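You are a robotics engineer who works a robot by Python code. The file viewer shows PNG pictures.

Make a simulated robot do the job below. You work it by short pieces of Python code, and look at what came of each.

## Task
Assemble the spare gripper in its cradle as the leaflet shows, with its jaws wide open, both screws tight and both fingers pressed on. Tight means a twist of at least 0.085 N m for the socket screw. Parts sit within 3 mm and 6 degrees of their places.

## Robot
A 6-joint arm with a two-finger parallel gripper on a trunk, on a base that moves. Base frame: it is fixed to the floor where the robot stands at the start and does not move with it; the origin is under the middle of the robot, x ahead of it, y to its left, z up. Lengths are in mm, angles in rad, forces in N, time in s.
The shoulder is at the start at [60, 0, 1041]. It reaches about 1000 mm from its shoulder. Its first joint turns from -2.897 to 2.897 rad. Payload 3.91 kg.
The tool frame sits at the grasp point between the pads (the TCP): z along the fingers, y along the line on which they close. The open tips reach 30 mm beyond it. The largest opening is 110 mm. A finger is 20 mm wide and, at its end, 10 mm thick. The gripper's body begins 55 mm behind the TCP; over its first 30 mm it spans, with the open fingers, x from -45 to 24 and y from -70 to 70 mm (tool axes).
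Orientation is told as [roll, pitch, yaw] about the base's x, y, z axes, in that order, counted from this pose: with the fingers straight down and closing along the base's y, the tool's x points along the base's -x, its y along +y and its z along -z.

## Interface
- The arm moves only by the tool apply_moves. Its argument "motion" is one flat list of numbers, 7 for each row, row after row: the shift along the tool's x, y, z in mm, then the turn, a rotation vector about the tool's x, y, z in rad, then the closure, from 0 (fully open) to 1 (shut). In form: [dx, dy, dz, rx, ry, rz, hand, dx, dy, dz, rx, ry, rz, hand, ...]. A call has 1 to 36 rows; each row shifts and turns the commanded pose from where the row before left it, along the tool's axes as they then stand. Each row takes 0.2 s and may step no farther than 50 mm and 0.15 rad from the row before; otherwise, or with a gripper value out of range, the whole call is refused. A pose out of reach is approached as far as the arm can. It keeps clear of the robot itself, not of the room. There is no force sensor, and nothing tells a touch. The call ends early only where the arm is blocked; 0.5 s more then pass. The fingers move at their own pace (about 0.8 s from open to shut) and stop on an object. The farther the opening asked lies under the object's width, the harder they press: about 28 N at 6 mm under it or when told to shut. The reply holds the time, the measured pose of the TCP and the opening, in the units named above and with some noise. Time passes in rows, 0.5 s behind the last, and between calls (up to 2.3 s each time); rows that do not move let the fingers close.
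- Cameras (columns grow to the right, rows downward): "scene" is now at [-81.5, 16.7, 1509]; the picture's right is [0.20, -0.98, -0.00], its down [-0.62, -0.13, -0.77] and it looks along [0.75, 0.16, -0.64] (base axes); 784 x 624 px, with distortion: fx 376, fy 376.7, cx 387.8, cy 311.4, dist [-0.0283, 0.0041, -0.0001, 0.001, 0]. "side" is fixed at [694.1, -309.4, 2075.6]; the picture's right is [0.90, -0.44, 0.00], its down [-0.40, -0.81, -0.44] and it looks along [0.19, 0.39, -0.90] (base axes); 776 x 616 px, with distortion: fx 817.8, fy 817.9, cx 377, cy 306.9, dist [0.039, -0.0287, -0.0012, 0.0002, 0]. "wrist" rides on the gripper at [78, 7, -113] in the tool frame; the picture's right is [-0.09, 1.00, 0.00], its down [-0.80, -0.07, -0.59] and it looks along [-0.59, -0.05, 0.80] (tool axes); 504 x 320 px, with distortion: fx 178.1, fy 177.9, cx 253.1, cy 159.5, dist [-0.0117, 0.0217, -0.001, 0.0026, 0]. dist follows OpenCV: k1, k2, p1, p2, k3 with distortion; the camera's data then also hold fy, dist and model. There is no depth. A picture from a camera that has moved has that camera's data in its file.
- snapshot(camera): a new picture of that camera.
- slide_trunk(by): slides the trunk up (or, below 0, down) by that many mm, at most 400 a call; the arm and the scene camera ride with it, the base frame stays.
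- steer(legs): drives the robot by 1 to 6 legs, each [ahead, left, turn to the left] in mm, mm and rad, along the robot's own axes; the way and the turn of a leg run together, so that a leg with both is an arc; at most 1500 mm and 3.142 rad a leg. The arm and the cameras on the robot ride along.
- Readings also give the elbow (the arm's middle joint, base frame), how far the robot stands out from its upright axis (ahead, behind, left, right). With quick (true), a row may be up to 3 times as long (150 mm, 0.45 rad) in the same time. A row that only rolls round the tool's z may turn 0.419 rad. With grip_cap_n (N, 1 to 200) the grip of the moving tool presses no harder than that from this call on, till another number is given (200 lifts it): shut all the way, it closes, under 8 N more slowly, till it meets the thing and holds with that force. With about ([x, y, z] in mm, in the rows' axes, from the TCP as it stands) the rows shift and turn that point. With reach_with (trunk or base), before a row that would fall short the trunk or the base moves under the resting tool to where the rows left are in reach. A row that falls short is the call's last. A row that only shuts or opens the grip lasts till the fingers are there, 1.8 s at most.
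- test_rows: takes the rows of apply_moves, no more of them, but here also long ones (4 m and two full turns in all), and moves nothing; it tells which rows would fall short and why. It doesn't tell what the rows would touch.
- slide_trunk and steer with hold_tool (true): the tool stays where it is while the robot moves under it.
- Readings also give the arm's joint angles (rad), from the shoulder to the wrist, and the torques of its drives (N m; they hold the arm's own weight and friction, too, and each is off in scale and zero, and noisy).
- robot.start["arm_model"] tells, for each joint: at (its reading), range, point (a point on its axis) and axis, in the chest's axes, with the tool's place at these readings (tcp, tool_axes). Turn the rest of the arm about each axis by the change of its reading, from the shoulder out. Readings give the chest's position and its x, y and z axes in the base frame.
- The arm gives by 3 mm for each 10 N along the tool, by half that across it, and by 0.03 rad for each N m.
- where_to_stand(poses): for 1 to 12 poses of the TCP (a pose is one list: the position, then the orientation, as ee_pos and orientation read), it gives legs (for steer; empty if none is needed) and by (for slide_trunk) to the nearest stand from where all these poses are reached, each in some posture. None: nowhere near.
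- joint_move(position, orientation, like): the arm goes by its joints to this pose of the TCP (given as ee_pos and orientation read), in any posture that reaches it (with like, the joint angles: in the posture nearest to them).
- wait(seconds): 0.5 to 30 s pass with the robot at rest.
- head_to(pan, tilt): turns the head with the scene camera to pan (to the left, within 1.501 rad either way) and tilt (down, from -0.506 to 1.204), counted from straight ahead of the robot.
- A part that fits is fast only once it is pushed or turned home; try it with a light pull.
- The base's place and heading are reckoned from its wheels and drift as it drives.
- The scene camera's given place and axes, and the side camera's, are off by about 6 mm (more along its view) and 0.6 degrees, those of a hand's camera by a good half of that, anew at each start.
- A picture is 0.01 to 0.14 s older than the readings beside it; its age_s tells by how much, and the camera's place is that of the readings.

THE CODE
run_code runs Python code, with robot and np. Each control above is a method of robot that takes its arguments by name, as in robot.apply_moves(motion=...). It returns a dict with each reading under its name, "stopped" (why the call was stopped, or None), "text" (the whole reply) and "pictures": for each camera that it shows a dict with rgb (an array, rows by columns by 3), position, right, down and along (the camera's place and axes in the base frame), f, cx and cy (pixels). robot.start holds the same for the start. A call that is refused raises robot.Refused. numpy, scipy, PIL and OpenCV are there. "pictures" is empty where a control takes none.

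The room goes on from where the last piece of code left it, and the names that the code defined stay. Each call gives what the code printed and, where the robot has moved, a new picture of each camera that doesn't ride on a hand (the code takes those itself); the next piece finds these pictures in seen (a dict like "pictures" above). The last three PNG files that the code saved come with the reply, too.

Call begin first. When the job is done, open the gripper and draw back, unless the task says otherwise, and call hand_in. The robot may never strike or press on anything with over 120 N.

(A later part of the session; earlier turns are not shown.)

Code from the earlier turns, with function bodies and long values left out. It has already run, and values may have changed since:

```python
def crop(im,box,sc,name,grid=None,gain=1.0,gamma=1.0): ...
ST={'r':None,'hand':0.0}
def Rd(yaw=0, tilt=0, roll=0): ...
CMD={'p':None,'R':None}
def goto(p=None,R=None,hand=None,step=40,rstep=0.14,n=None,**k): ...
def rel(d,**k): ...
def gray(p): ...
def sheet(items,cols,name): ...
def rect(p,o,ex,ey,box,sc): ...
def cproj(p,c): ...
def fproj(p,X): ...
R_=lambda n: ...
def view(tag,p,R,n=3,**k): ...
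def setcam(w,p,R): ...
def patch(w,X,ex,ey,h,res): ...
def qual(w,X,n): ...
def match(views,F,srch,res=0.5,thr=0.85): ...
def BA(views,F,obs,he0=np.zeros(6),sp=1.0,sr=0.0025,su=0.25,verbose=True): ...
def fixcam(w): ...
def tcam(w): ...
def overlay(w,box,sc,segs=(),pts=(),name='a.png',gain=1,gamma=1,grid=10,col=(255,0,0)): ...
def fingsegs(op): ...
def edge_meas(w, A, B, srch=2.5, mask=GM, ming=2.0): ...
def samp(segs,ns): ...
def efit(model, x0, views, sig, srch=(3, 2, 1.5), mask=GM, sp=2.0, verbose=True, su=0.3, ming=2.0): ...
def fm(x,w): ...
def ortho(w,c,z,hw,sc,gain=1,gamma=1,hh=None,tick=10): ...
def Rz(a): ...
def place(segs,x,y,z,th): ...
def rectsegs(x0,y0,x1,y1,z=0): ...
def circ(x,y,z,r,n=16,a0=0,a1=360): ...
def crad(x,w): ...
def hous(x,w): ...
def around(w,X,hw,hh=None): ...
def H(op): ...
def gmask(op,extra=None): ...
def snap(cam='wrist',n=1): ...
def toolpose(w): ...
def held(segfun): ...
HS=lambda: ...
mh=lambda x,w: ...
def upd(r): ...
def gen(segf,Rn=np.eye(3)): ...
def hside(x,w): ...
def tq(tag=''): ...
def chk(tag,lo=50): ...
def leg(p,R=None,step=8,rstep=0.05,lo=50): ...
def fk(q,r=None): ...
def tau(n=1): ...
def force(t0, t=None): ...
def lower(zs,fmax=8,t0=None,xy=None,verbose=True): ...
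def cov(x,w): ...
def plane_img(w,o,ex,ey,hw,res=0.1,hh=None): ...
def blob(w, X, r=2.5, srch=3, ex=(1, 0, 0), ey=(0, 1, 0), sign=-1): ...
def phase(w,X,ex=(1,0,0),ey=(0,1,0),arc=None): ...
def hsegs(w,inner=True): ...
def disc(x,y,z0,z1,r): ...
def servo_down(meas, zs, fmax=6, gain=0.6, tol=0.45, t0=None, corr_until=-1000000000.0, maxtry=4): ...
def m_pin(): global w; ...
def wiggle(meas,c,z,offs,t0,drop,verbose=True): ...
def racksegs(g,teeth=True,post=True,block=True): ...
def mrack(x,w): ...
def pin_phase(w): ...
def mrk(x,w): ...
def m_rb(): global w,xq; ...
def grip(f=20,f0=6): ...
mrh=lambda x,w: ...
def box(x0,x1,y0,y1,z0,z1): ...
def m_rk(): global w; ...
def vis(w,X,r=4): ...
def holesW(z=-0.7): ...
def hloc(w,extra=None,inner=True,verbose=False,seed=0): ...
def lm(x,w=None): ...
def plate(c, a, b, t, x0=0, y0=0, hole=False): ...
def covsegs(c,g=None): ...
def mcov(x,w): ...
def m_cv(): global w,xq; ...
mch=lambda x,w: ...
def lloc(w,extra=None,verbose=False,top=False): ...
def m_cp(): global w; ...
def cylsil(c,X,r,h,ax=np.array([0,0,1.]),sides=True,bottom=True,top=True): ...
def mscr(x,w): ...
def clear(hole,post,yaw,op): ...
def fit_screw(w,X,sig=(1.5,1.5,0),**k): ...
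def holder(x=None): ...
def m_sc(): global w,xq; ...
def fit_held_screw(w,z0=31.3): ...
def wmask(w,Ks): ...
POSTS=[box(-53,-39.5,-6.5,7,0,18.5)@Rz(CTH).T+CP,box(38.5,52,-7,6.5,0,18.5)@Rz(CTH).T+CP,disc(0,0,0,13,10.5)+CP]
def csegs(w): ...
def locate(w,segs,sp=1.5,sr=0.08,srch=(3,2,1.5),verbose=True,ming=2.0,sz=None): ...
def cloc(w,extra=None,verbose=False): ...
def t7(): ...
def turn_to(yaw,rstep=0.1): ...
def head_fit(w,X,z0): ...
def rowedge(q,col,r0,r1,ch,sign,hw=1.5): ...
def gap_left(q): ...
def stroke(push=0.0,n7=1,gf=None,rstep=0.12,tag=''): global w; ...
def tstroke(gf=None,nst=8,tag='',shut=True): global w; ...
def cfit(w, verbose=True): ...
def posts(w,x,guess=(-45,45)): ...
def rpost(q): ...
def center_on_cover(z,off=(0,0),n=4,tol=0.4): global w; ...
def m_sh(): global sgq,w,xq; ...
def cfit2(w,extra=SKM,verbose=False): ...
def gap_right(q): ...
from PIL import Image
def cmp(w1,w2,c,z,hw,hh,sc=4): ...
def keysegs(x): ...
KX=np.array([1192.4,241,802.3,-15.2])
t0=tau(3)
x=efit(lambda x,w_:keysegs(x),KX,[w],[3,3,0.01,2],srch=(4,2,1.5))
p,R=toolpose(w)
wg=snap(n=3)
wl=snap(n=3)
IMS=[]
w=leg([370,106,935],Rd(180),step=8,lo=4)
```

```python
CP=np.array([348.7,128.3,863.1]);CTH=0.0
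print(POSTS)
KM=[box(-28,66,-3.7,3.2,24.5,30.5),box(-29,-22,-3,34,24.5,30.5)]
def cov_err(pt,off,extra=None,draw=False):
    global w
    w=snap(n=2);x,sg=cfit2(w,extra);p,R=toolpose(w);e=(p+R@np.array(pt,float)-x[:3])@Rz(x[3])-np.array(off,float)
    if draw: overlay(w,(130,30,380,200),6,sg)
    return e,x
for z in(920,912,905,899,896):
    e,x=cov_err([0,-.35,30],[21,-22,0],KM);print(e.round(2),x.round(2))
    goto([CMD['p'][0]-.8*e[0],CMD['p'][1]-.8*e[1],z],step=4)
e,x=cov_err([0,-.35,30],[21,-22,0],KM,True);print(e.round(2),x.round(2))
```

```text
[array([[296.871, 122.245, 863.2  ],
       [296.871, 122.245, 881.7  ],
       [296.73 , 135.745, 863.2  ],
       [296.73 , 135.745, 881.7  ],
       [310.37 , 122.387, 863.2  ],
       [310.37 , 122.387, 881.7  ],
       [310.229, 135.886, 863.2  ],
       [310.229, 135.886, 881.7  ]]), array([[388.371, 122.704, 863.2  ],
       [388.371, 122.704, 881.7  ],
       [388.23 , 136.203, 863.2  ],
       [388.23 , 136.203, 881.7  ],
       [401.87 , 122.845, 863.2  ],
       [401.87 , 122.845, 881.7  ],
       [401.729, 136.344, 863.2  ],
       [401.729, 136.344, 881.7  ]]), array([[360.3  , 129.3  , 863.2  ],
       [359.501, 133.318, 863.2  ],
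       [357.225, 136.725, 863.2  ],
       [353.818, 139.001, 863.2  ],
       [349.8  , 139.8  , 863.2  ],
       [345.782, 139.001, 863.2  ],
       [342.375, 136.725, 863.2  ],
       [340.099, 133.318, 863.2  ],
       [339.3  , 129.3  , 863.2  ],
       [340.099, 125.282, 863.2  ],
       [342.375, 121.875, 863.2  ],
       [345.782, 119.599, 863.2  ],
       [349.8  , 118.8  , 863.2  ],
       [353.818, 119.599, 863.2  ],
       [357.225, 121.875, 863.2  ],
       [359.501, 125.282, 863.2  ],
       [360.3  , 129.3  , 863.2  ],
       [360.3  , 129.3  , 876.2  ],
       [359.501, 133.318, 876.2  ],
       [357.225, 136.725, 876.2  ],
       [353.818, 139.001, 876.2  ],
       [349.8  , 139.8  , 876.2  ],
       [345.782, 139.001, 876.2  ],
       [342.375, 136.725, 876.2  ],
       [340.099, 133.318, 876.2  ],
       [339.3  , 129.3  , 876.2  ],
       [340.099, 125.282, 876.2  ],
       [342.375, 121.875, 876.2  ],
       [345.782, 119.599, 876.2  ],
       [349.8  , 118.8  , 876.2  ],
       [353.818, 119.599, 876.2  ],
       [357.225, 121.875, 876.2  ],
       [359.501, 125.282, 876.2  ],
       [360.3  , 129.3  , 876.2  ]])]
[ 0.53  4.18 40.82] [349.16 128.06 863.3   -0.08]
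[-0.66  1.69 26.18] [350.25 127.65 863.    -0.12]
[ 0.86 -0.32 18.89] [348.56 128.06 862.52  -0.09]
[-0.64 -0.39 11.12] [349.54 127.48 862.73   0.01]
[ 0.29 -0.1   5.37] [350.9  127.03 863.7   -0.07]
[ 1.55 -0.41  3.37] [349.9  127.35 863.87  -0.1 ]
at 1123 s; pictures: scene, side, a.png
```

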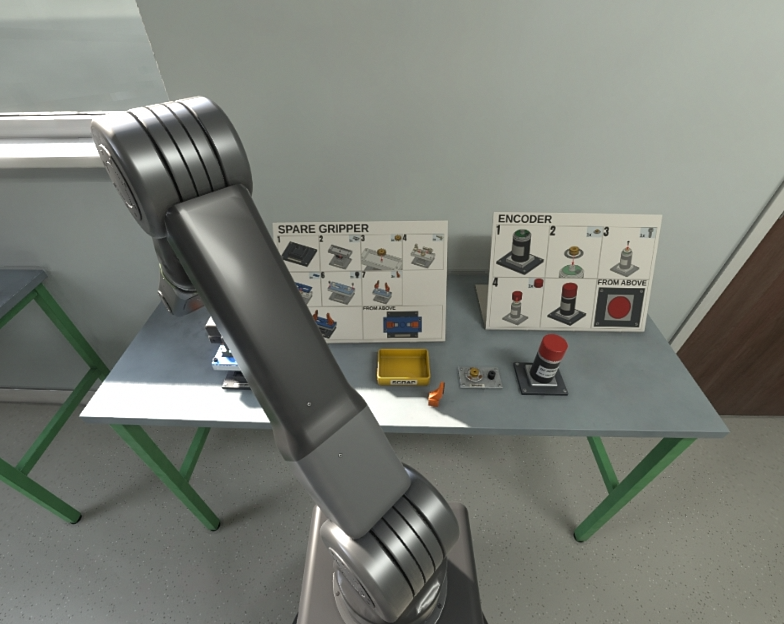

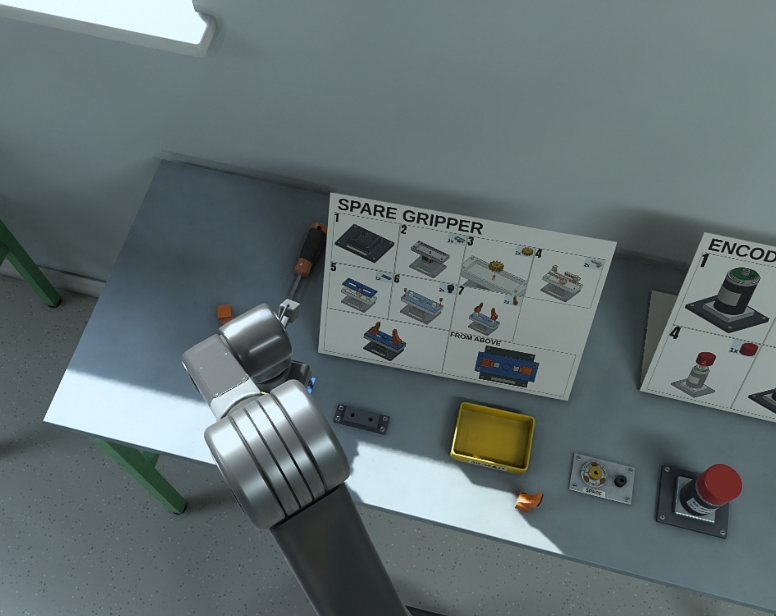

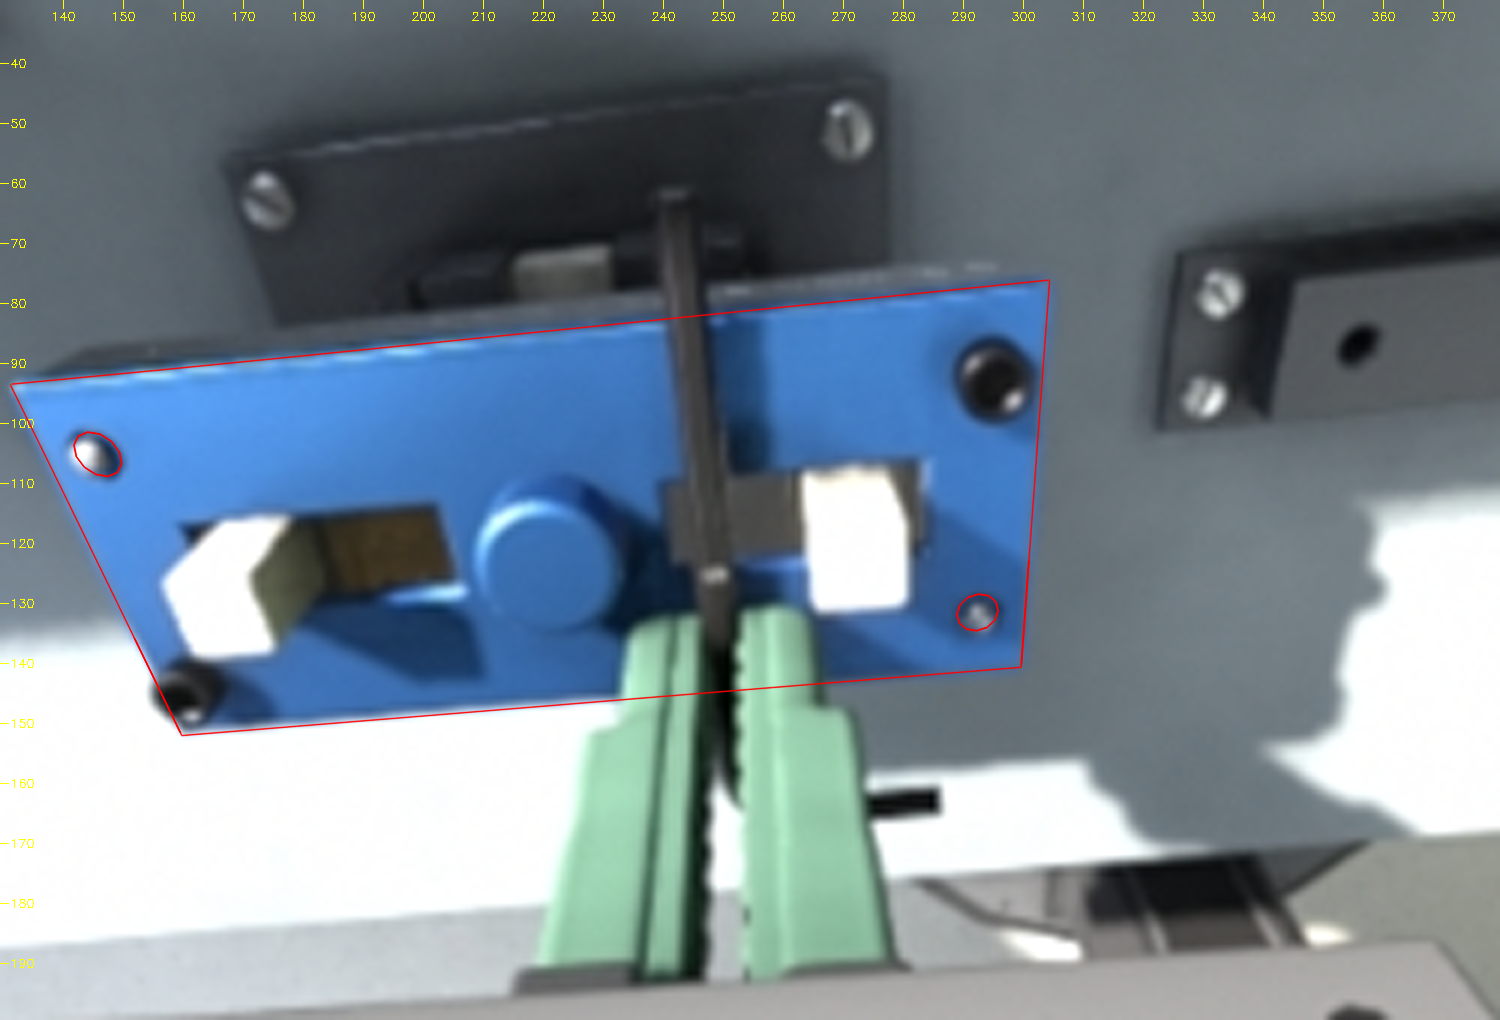

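```python
goto(CMD['p']+[-.8,1.6,0],step=3)
t0=tau(3)
z=CMD['p'][2]
for k in range(8):
    z-=0.8;goto([CMD['p'][0],CMD['p'][1],z],step=3);f=force(t0);e,x=cov_err([0,-.35,30],[21,-20.5,0],KM);print(round(z,1),e.round(2),f.round(1))
    if f[2]>1.8: break
IMS=[w]
if f[2]>1.8:
    goto(hand=H(9));IMS.append(snap());print(ST['r']['opening'],force(t0).round(1))
    upd(robot.wait(seconds=2));IMS.append(snap(n=2))
sheet([crop(q['rgb'],(200,50,310,190),6,None,10) for q in IMS],3,'a.png')
```

```text
895.2 [ 0.77 -0.37  2.59] [ 0.2 -0.2  0.9]
894.4 [0.99 0.33 1.51] [-0.1 -0.4 -0.1]
893.6 [0.8  0.43 1.47] [2.5 0.3 3.3]
9.5 [1.8 0.3 2.8]
at 1129 s; pictures: scene, side, a.png
```

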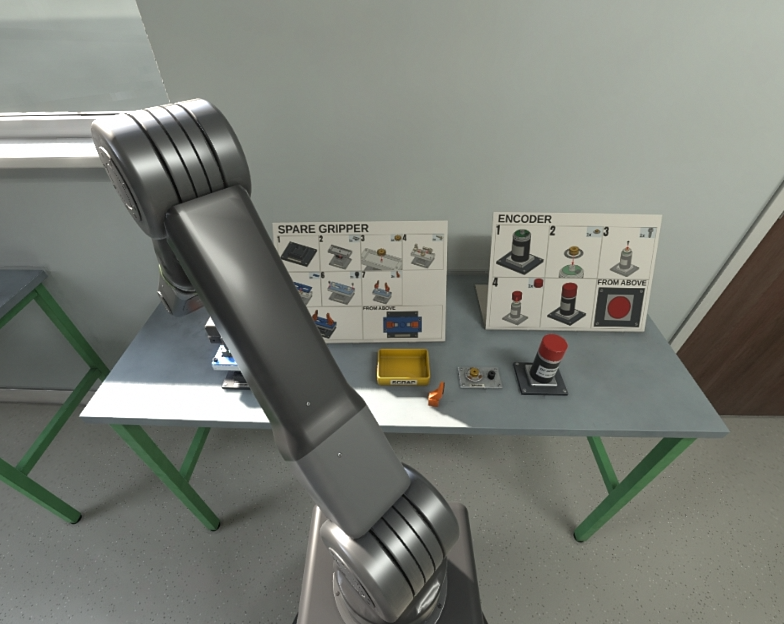

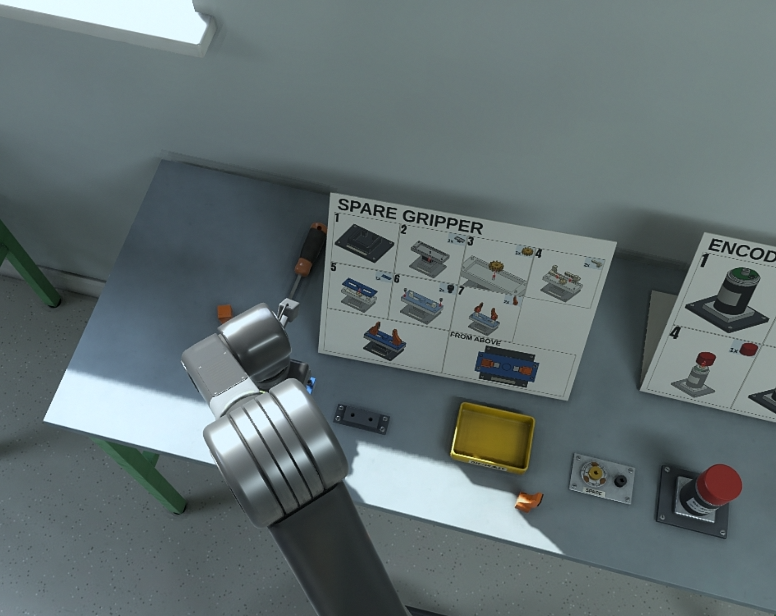

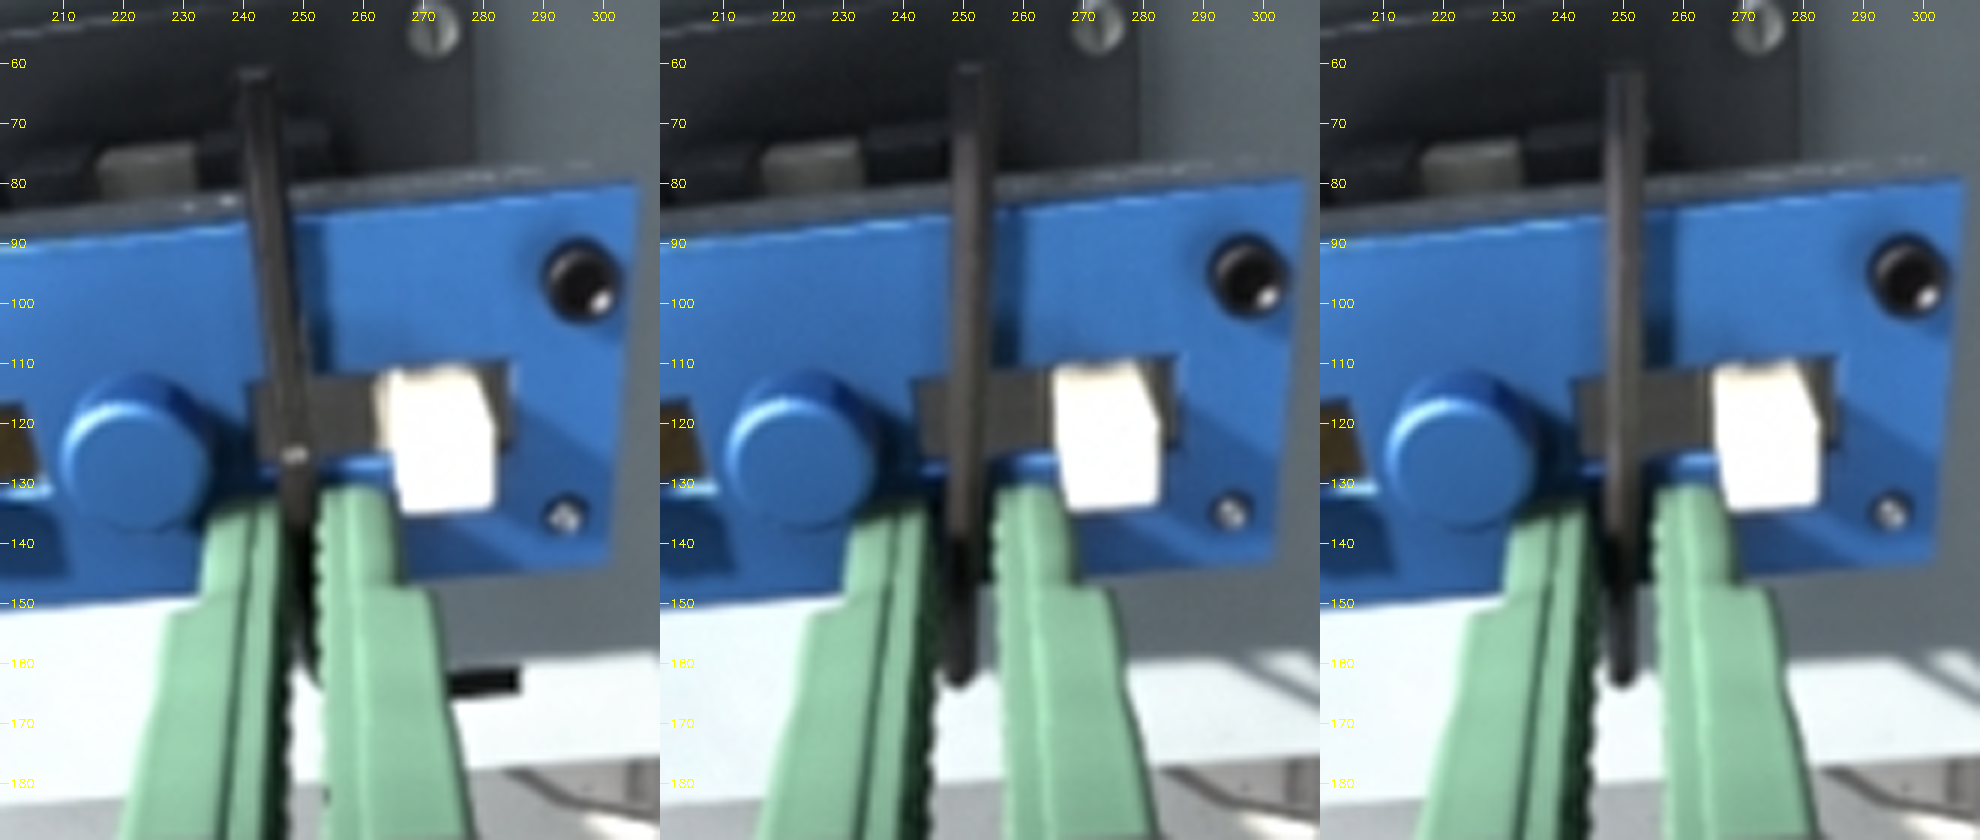

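```python
goto(CMD['p']+[0,0,1.0],step=3);goto(hand=H(13));goto(CMD['p']+[0,0,12],step=3);goto([370,100,940],step=10)
upd(robot.wait(seconds=3))
turn_to(90,.3);turn_to(50,.3)
h1=view('h1',[365,88,925],Rd(50),step=10,n=4)
turn_to(-5,.3)
h0=view('h0',[370,86,925],Rd(-5),step=10,n=4)
turn_to(-60,.3);h2=view('h2',[370,86,925],Rd(-60),step=10,n=4)
turn_to(-5,.3)
sheet([crop(q['rgb'],(190,60,320,200),5,None,10) for q in(h0,h1,h2)],3,'a.png')
```

```text
h1 cmd [365.  88. 925.] [50. -0.  0.] err [1.4 0.8 0.9] [-0.2  -0.06  0.08] open 13.2 q [-0.82, 0.716, 0.0, 1.545, 0.002, 0.883, -0.021] t 1141.1
h0 cmd [370.  86. 925.] [-5. -0.  0.] err [ 0.9  3.3 -1.1] [-0.1   0.12 -0.1 ] open 13.2 q [-0.815, 0.709, 0.0, 1.562, 0.003, 0.867, 0.934] t 1143.6
h2 cmd [370.  86. 925.] [-60.  -0.   0.] err [ 0.3  3.2 -1.2] [-0.15 -0.09  0.13] open 13.2 q [-0.815, 0.71, 0.0, 1.559, 0.003, 0.874, 1.894] t 1145.6
at 1147 s; pictures: scene, side, a.png
```

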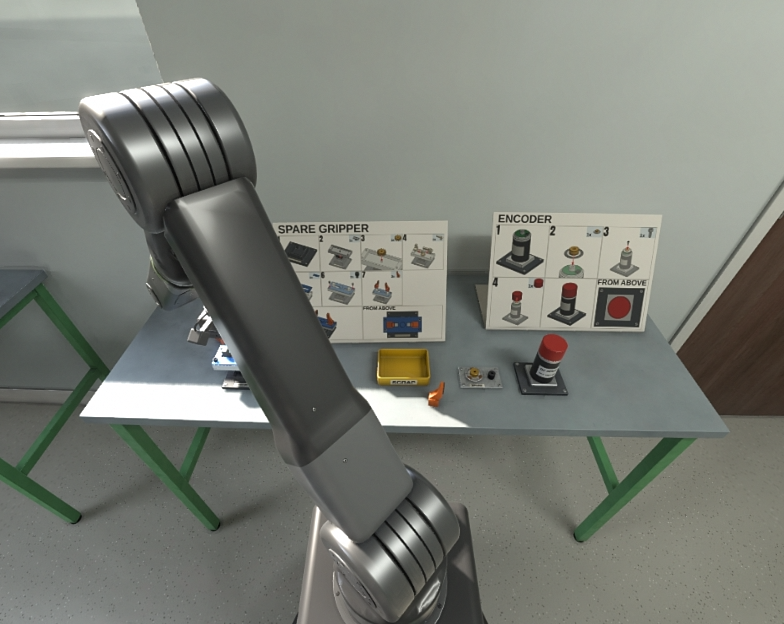

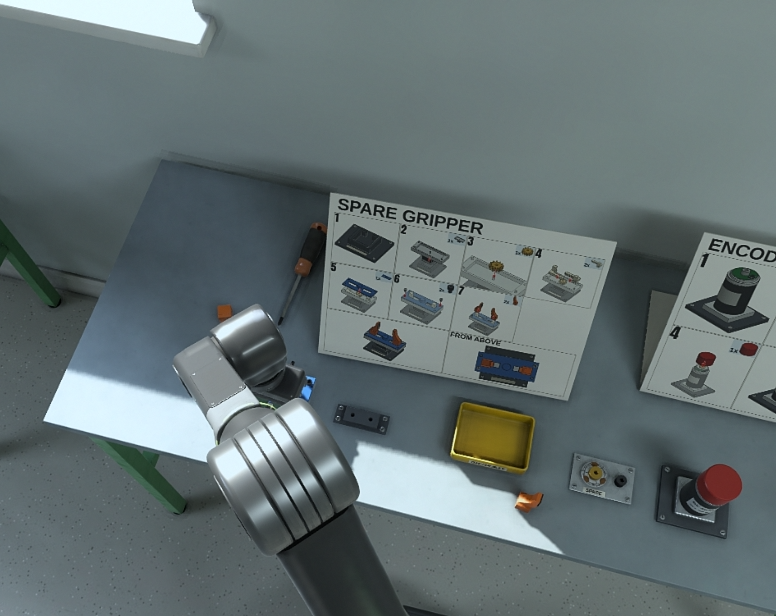

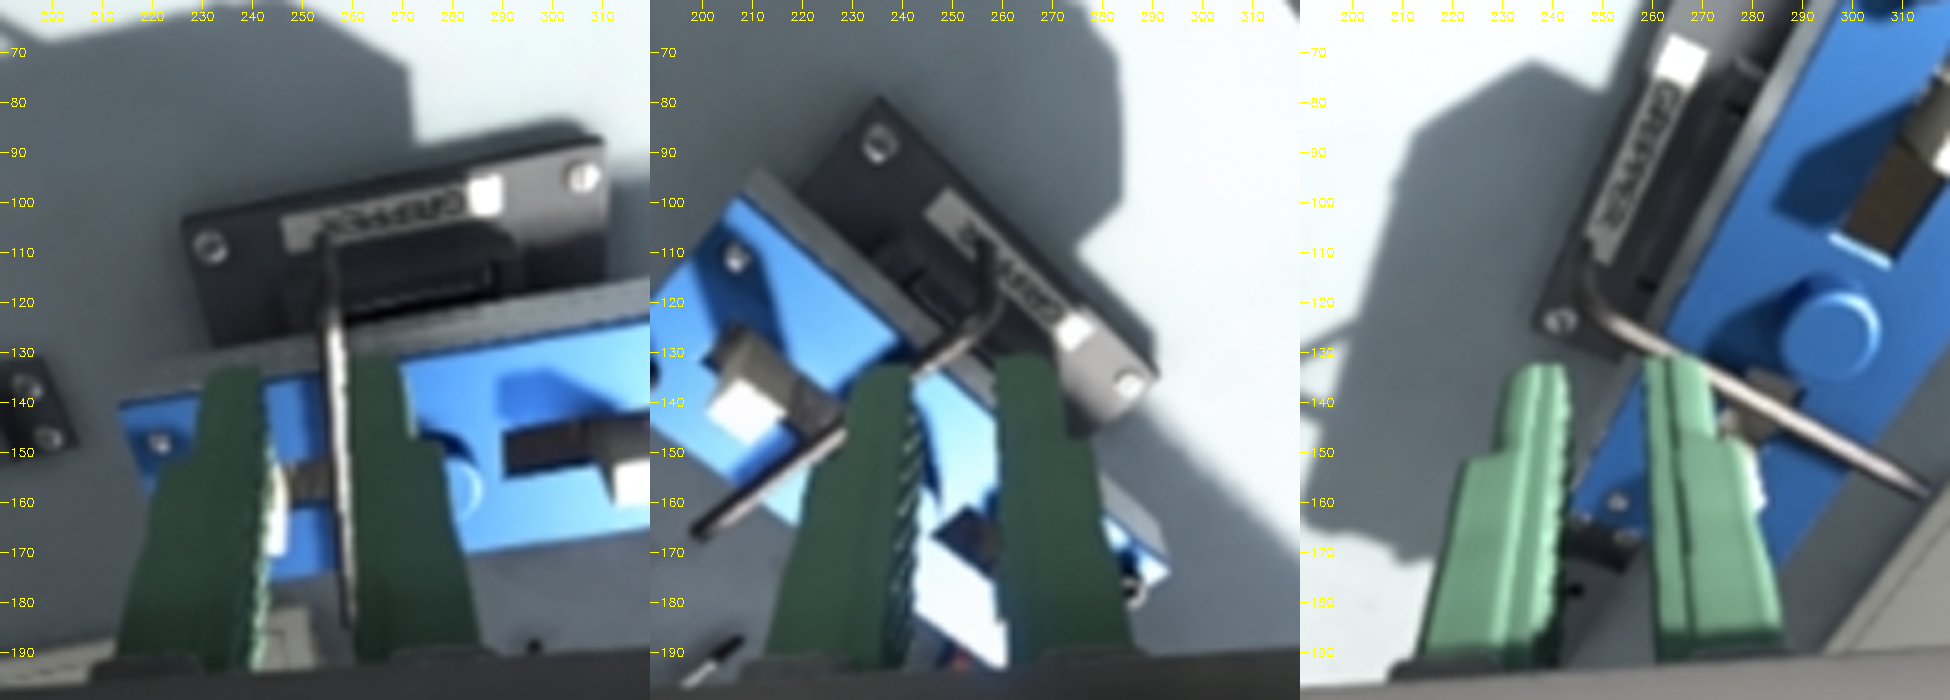

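```python
def keyline(L=90,S=32.5,r=7.5):
    a=np.radians(np.linspace(0,90,7))
    return np.vstack([[0,0,-S],np.stack([0*a,r-r*np.cos(a),-r+r*np.sin(a)],1),[0,L,0]])
def keysil(w,P,r=2.7):
    S=[]
    for A,B in zip(P[:-1],P[1:]):
        d=(B-A)/np.linalg.norm(B-A);n=np.cross(d,(A+B)/2-w['position']);n/=np.linalg.norm(n)
        S+=[[A+s*r*n,B+s*r*n] for s in(-1,1)]
    return S
def keyw(k,xc): return place(place([keyline()],k[0],k[1],2.9,k[2]),*xc)[0]
XC=[];ims=[]
k=[20.7,-45.4,-4.7]
for q in(h0,h1,h2):
    xc,sg=cfit2(q,None);XC.append(xc);print(xc.round(2))
    ims.append(overlay(q,(190,80,320,200),5,list(sg)+keysil(q,keyw(k,xc)),name=None,gamma=.7))
sheet(ims,3,'a.png')
```

```text
[348.42 128.96 863.66   0.21]
[348.78 127.14 862.57  -0.4 ]
[350.18 128.53 863.24   0.15]
at 1147 s; pictures: a.png
```

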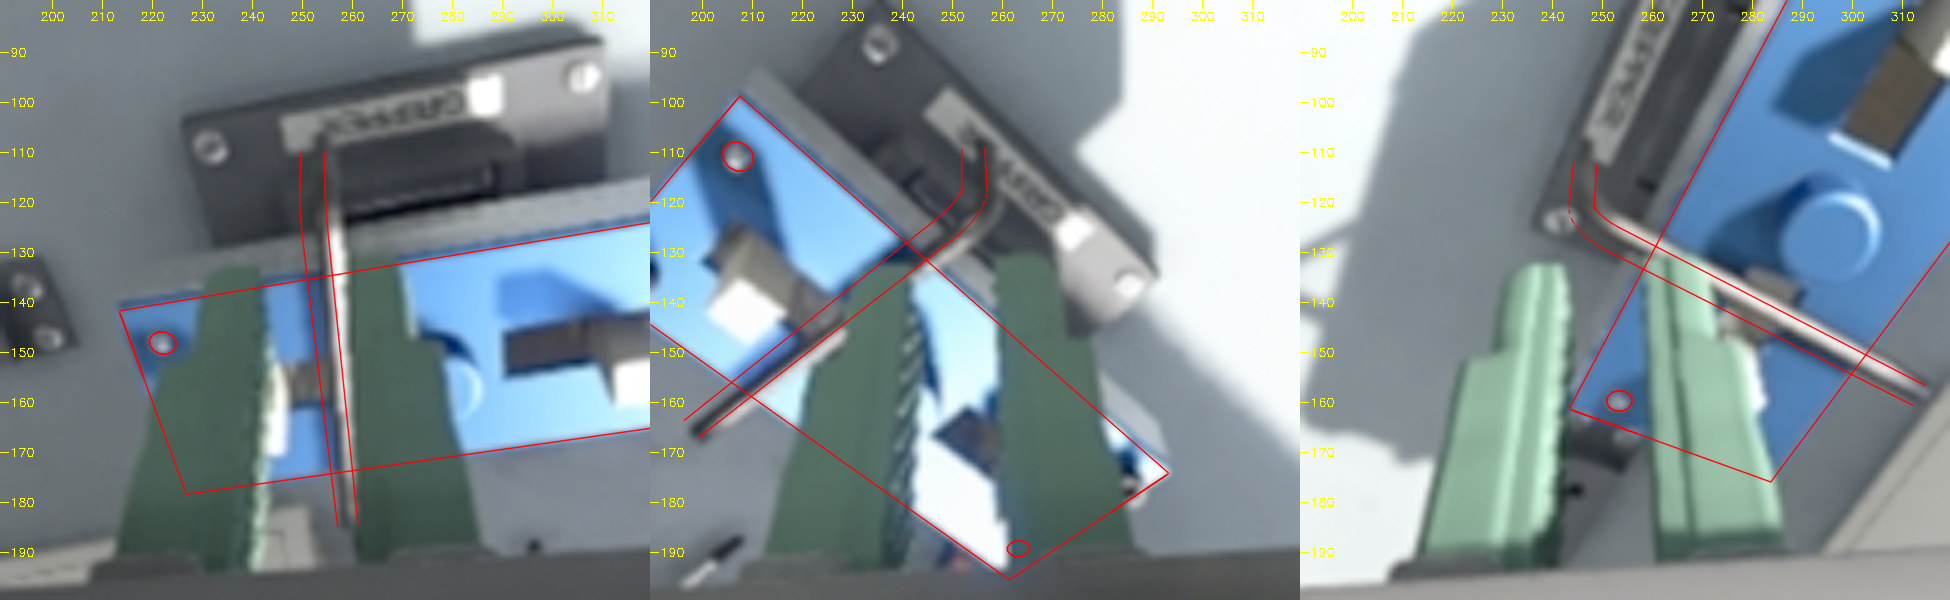

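```python
for q,xc in zip((h0,h1,h2),XC): q['xc']=xc;q['mask']=gmask(q['open'])
k=efit(lambda k,w_:keysil(w_,keyw(k,w_['xc'])),[17.5,-45.4,-6.3],[h0,h1,h2],[1,1,1],srch=(1.8,1.2))
ims=[overlay(q,(190,80,320,200),5,keysil(q,keyw(k,q['xc'])),name=None,gamma=.7) for q in(h0,h1,h2)]
sheet(ims,3,'b.png')
KK=k.copy()
goto([367,84,915],Rd(k[2]),hand=H(16),step=5)
KPT=np.array([2.5,-.35,0])
for z in(905,900):
    e,x=cov_err(KPT+[0,0,30],[k[0],k[1],0]);print(e.round(2),x.round(2))
    goto([CMD['p'][0]-.8*e[0],CMD['p'][1]-.8*e[1],z],step=4)
e,x=cov_err(KPT+[0,0,30],[k[0],k[1],0]);print(e.round(2),x.round(2))
a=overlay(w,(190,80,320,200),8,keysil(w,keyw(k,x)),gamma=.7)
```

```text
fit [ 17.56 -46.17  -6.58] sd [0.11 0.2  0.15] n 181 med 0.35
[ 1.02  3.38 20.99] [348.58 128.06 862.66  -0.08]
[ 0.55 -0.75 11.72] [349.   127.27 862.66   0.24]
[-0.65 -0.15  6.73] [348.68 128.77 863.54   0.03]
at 1151 s; pictures: scene, side, b.png, a.png
```

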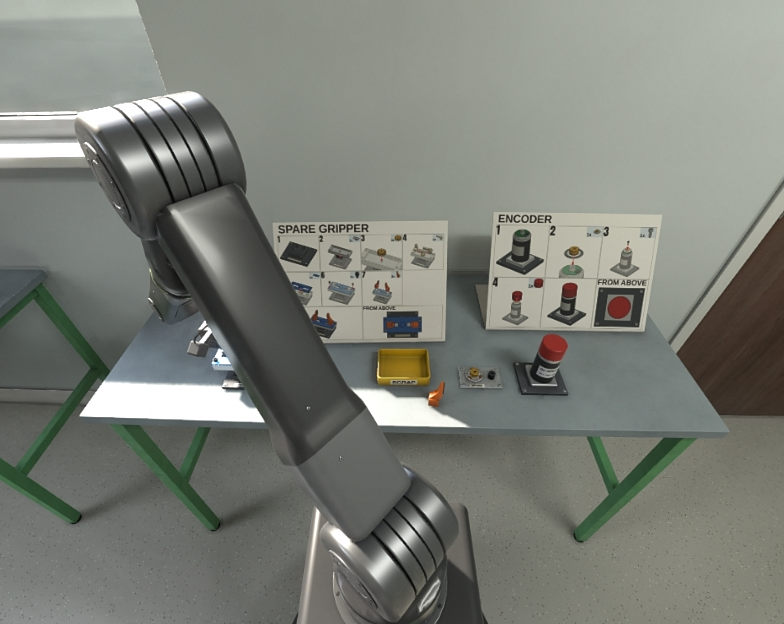

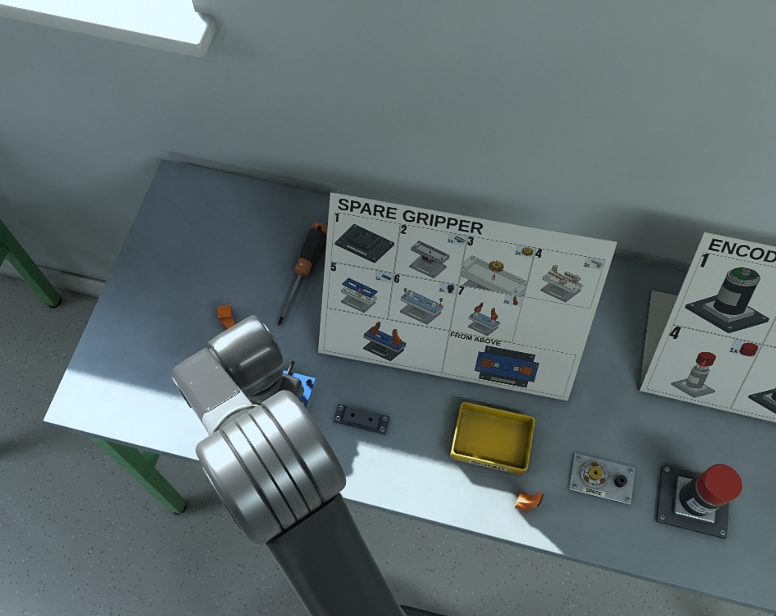

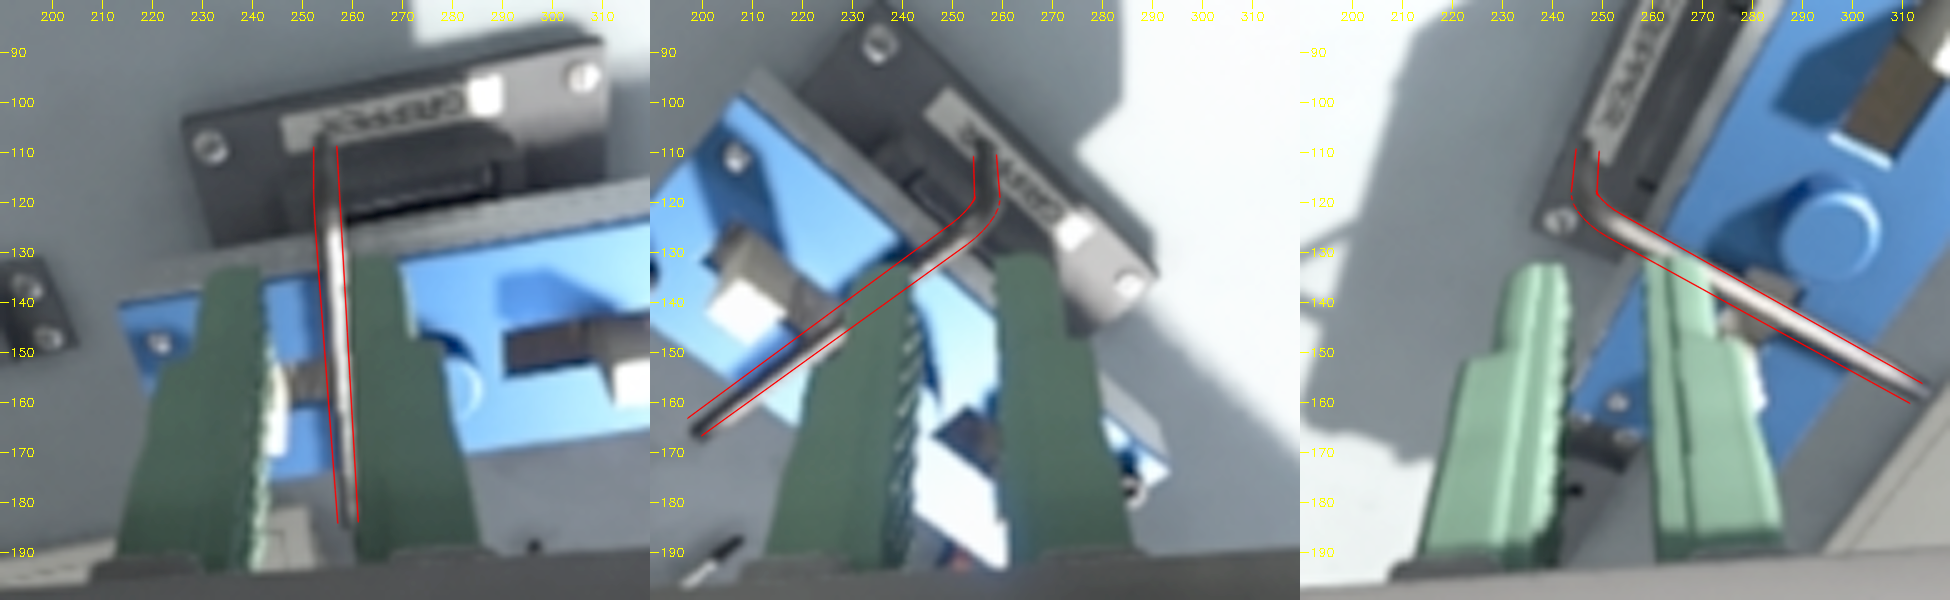

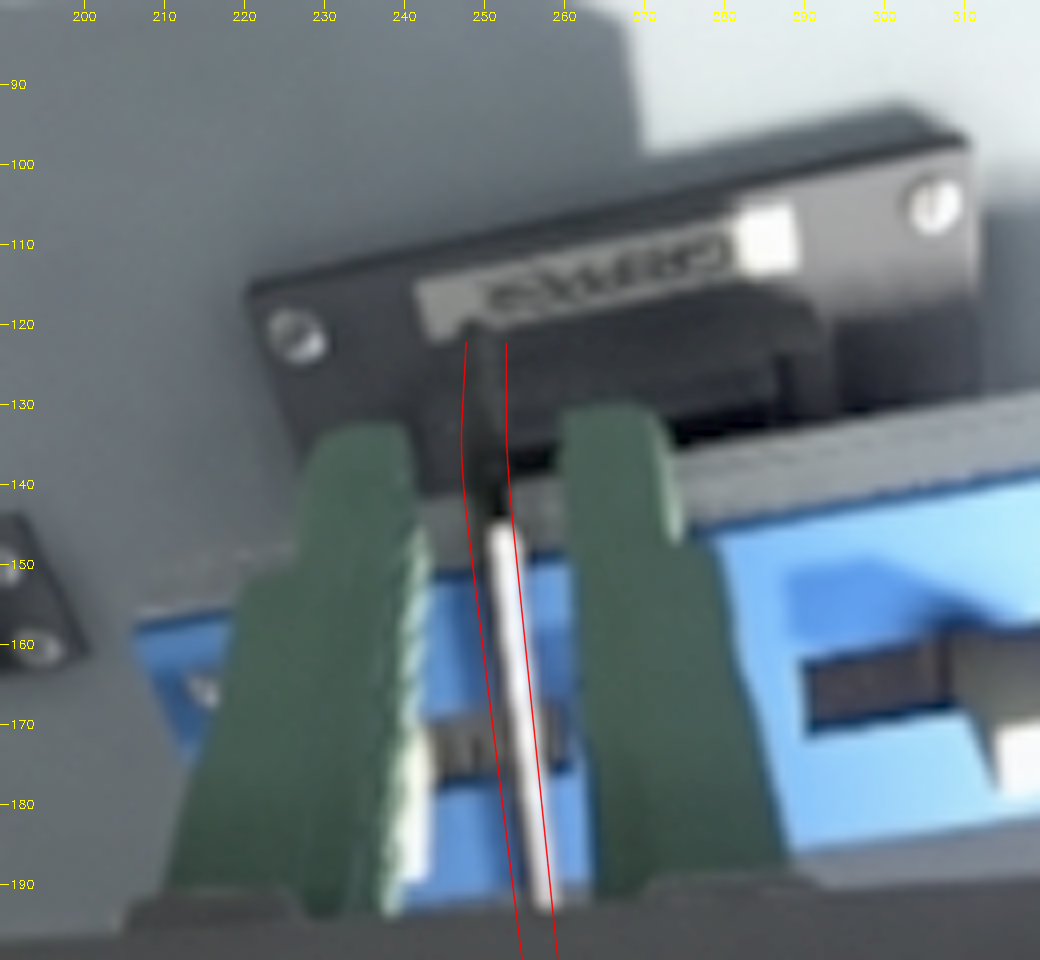

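```python
t0=tau(3)
for z in(896,892,888,885,883.3):
    goto([CMD['p'][0]-.7*e[0],CMD['p'][1]-.7*e[1],z],step=3)
    e,x=cov_err(KPT+[0,0,30],[k[0],k[1],0]);f=force(t0);print(z,e.round(2),x.round(2),f.round(1))
    assert f[2]<3
w0=w
goto(hand=H(9));grip(200,6);print(force(t0).round(1))
e,x=cov_err(KPT+[0,0,30],[k[0],k[1],0]);p,R=toolpose(w);KT=(keyw(k,x)-p)@R;print('key in tool',KT[[0,1,-2,-1]].round(2));w1=w
goto(CMD['p']+[0,0,15],step=3);print(ST['r']['opening'],force(t0).round(1))
w2=snap(n=3)
sheet([overlay(tcam(q),(205,100,300,200),7,keysil(tcam(q),KT),name=None,gamma=.6) for q in(w0,w1,w2)],3,'a.png')
```

```text
896 [ 0.2  -0.28  2.89] [348.9  129.64 863.59   0.11] [-0.1 -0.2 -0. ]
892 [-0.02  0.02 -1.34] [347.83 127.26 863.75   0.07] [-0.4  0.1 -0.4]
888 [ 0.29  0.82 -7.08] [348.48 128.73 862.19  -0.08] [-0.3 -0.4  0.2]
885 [-0.53  0.48 -9.22] [349.5  128.29 863.04  -0.09] [-0.3  0.1  0.4]
883.3 [ -0.18  -0.06 -11.52] [347.86 128.12 862.65  -0.13] [-0.2  0.2  0.2]
grip 5.0 4.4
[-0.3  0.3 -0.8]
key in tool [[  2.5    0.2   48.61]
 [  2.52   0.14  23.61]
 [ -4.98   0.06  16.1 ]
 [-87.47  -0.68  16.05]]
4.4 [-0.4  0.5 -1.4]
at 1162 s; pictures: scene, side, a.png
```

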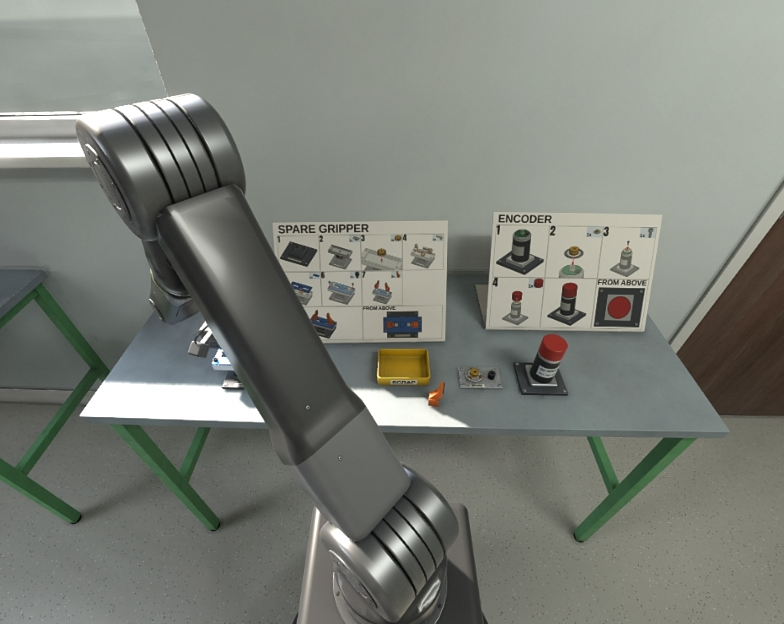

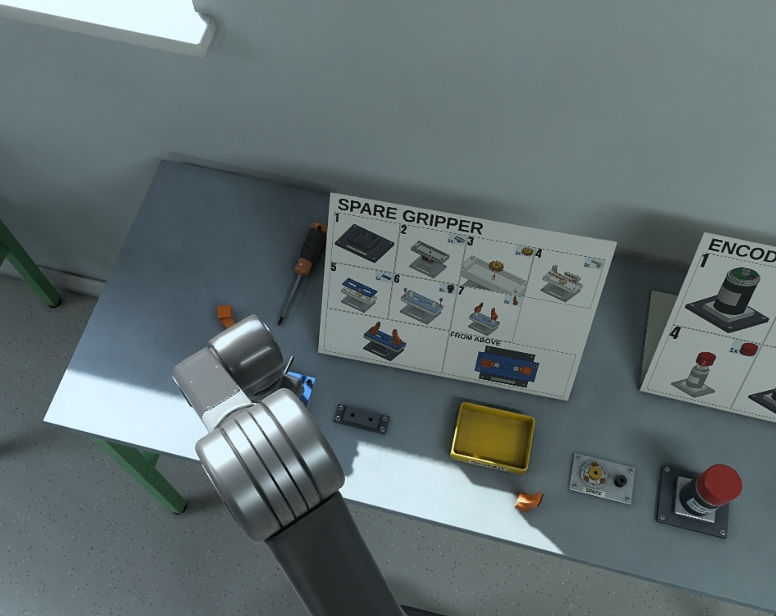

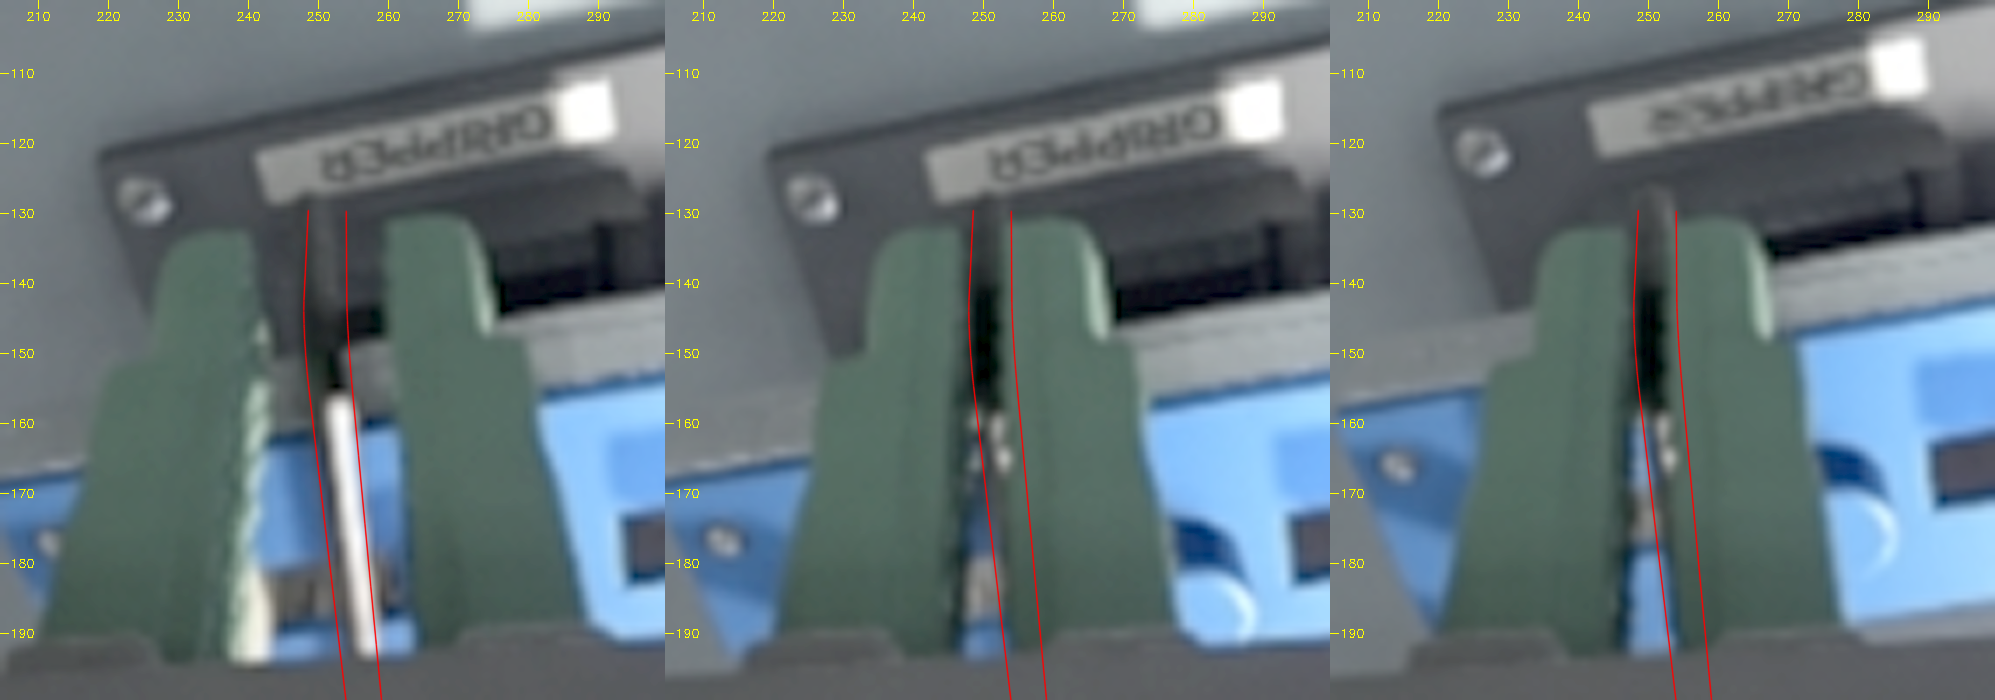

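```python
goto(CMD['p']+[0,0,45],step=6)
goto([288,70,945],Rd(14),step=8,rstep=.06)
wt=snap(n=6)
def hexring(c,R=2.887,a0=0): return circ(c[0],c[1],c[2],R,6,a0,a0+360)
def tipsegs(t): 
    r=hexring(t);return [r]+[[P,P-[0,0,10]] for P in r[[1,5,0]]]
TIP=np.array([2.5,-.35,48.6])
a=overlay(tcam(wt),(235,115,270,145),28,tipsegs(TIP),name='a.png',grid=5)
Image.fromarray(wt['rgb']).resize((1512,960),Image.BICUBIC).save('b.png')
```

```text
at 1166 s; pictures: scene, side, a.png, b.png
```

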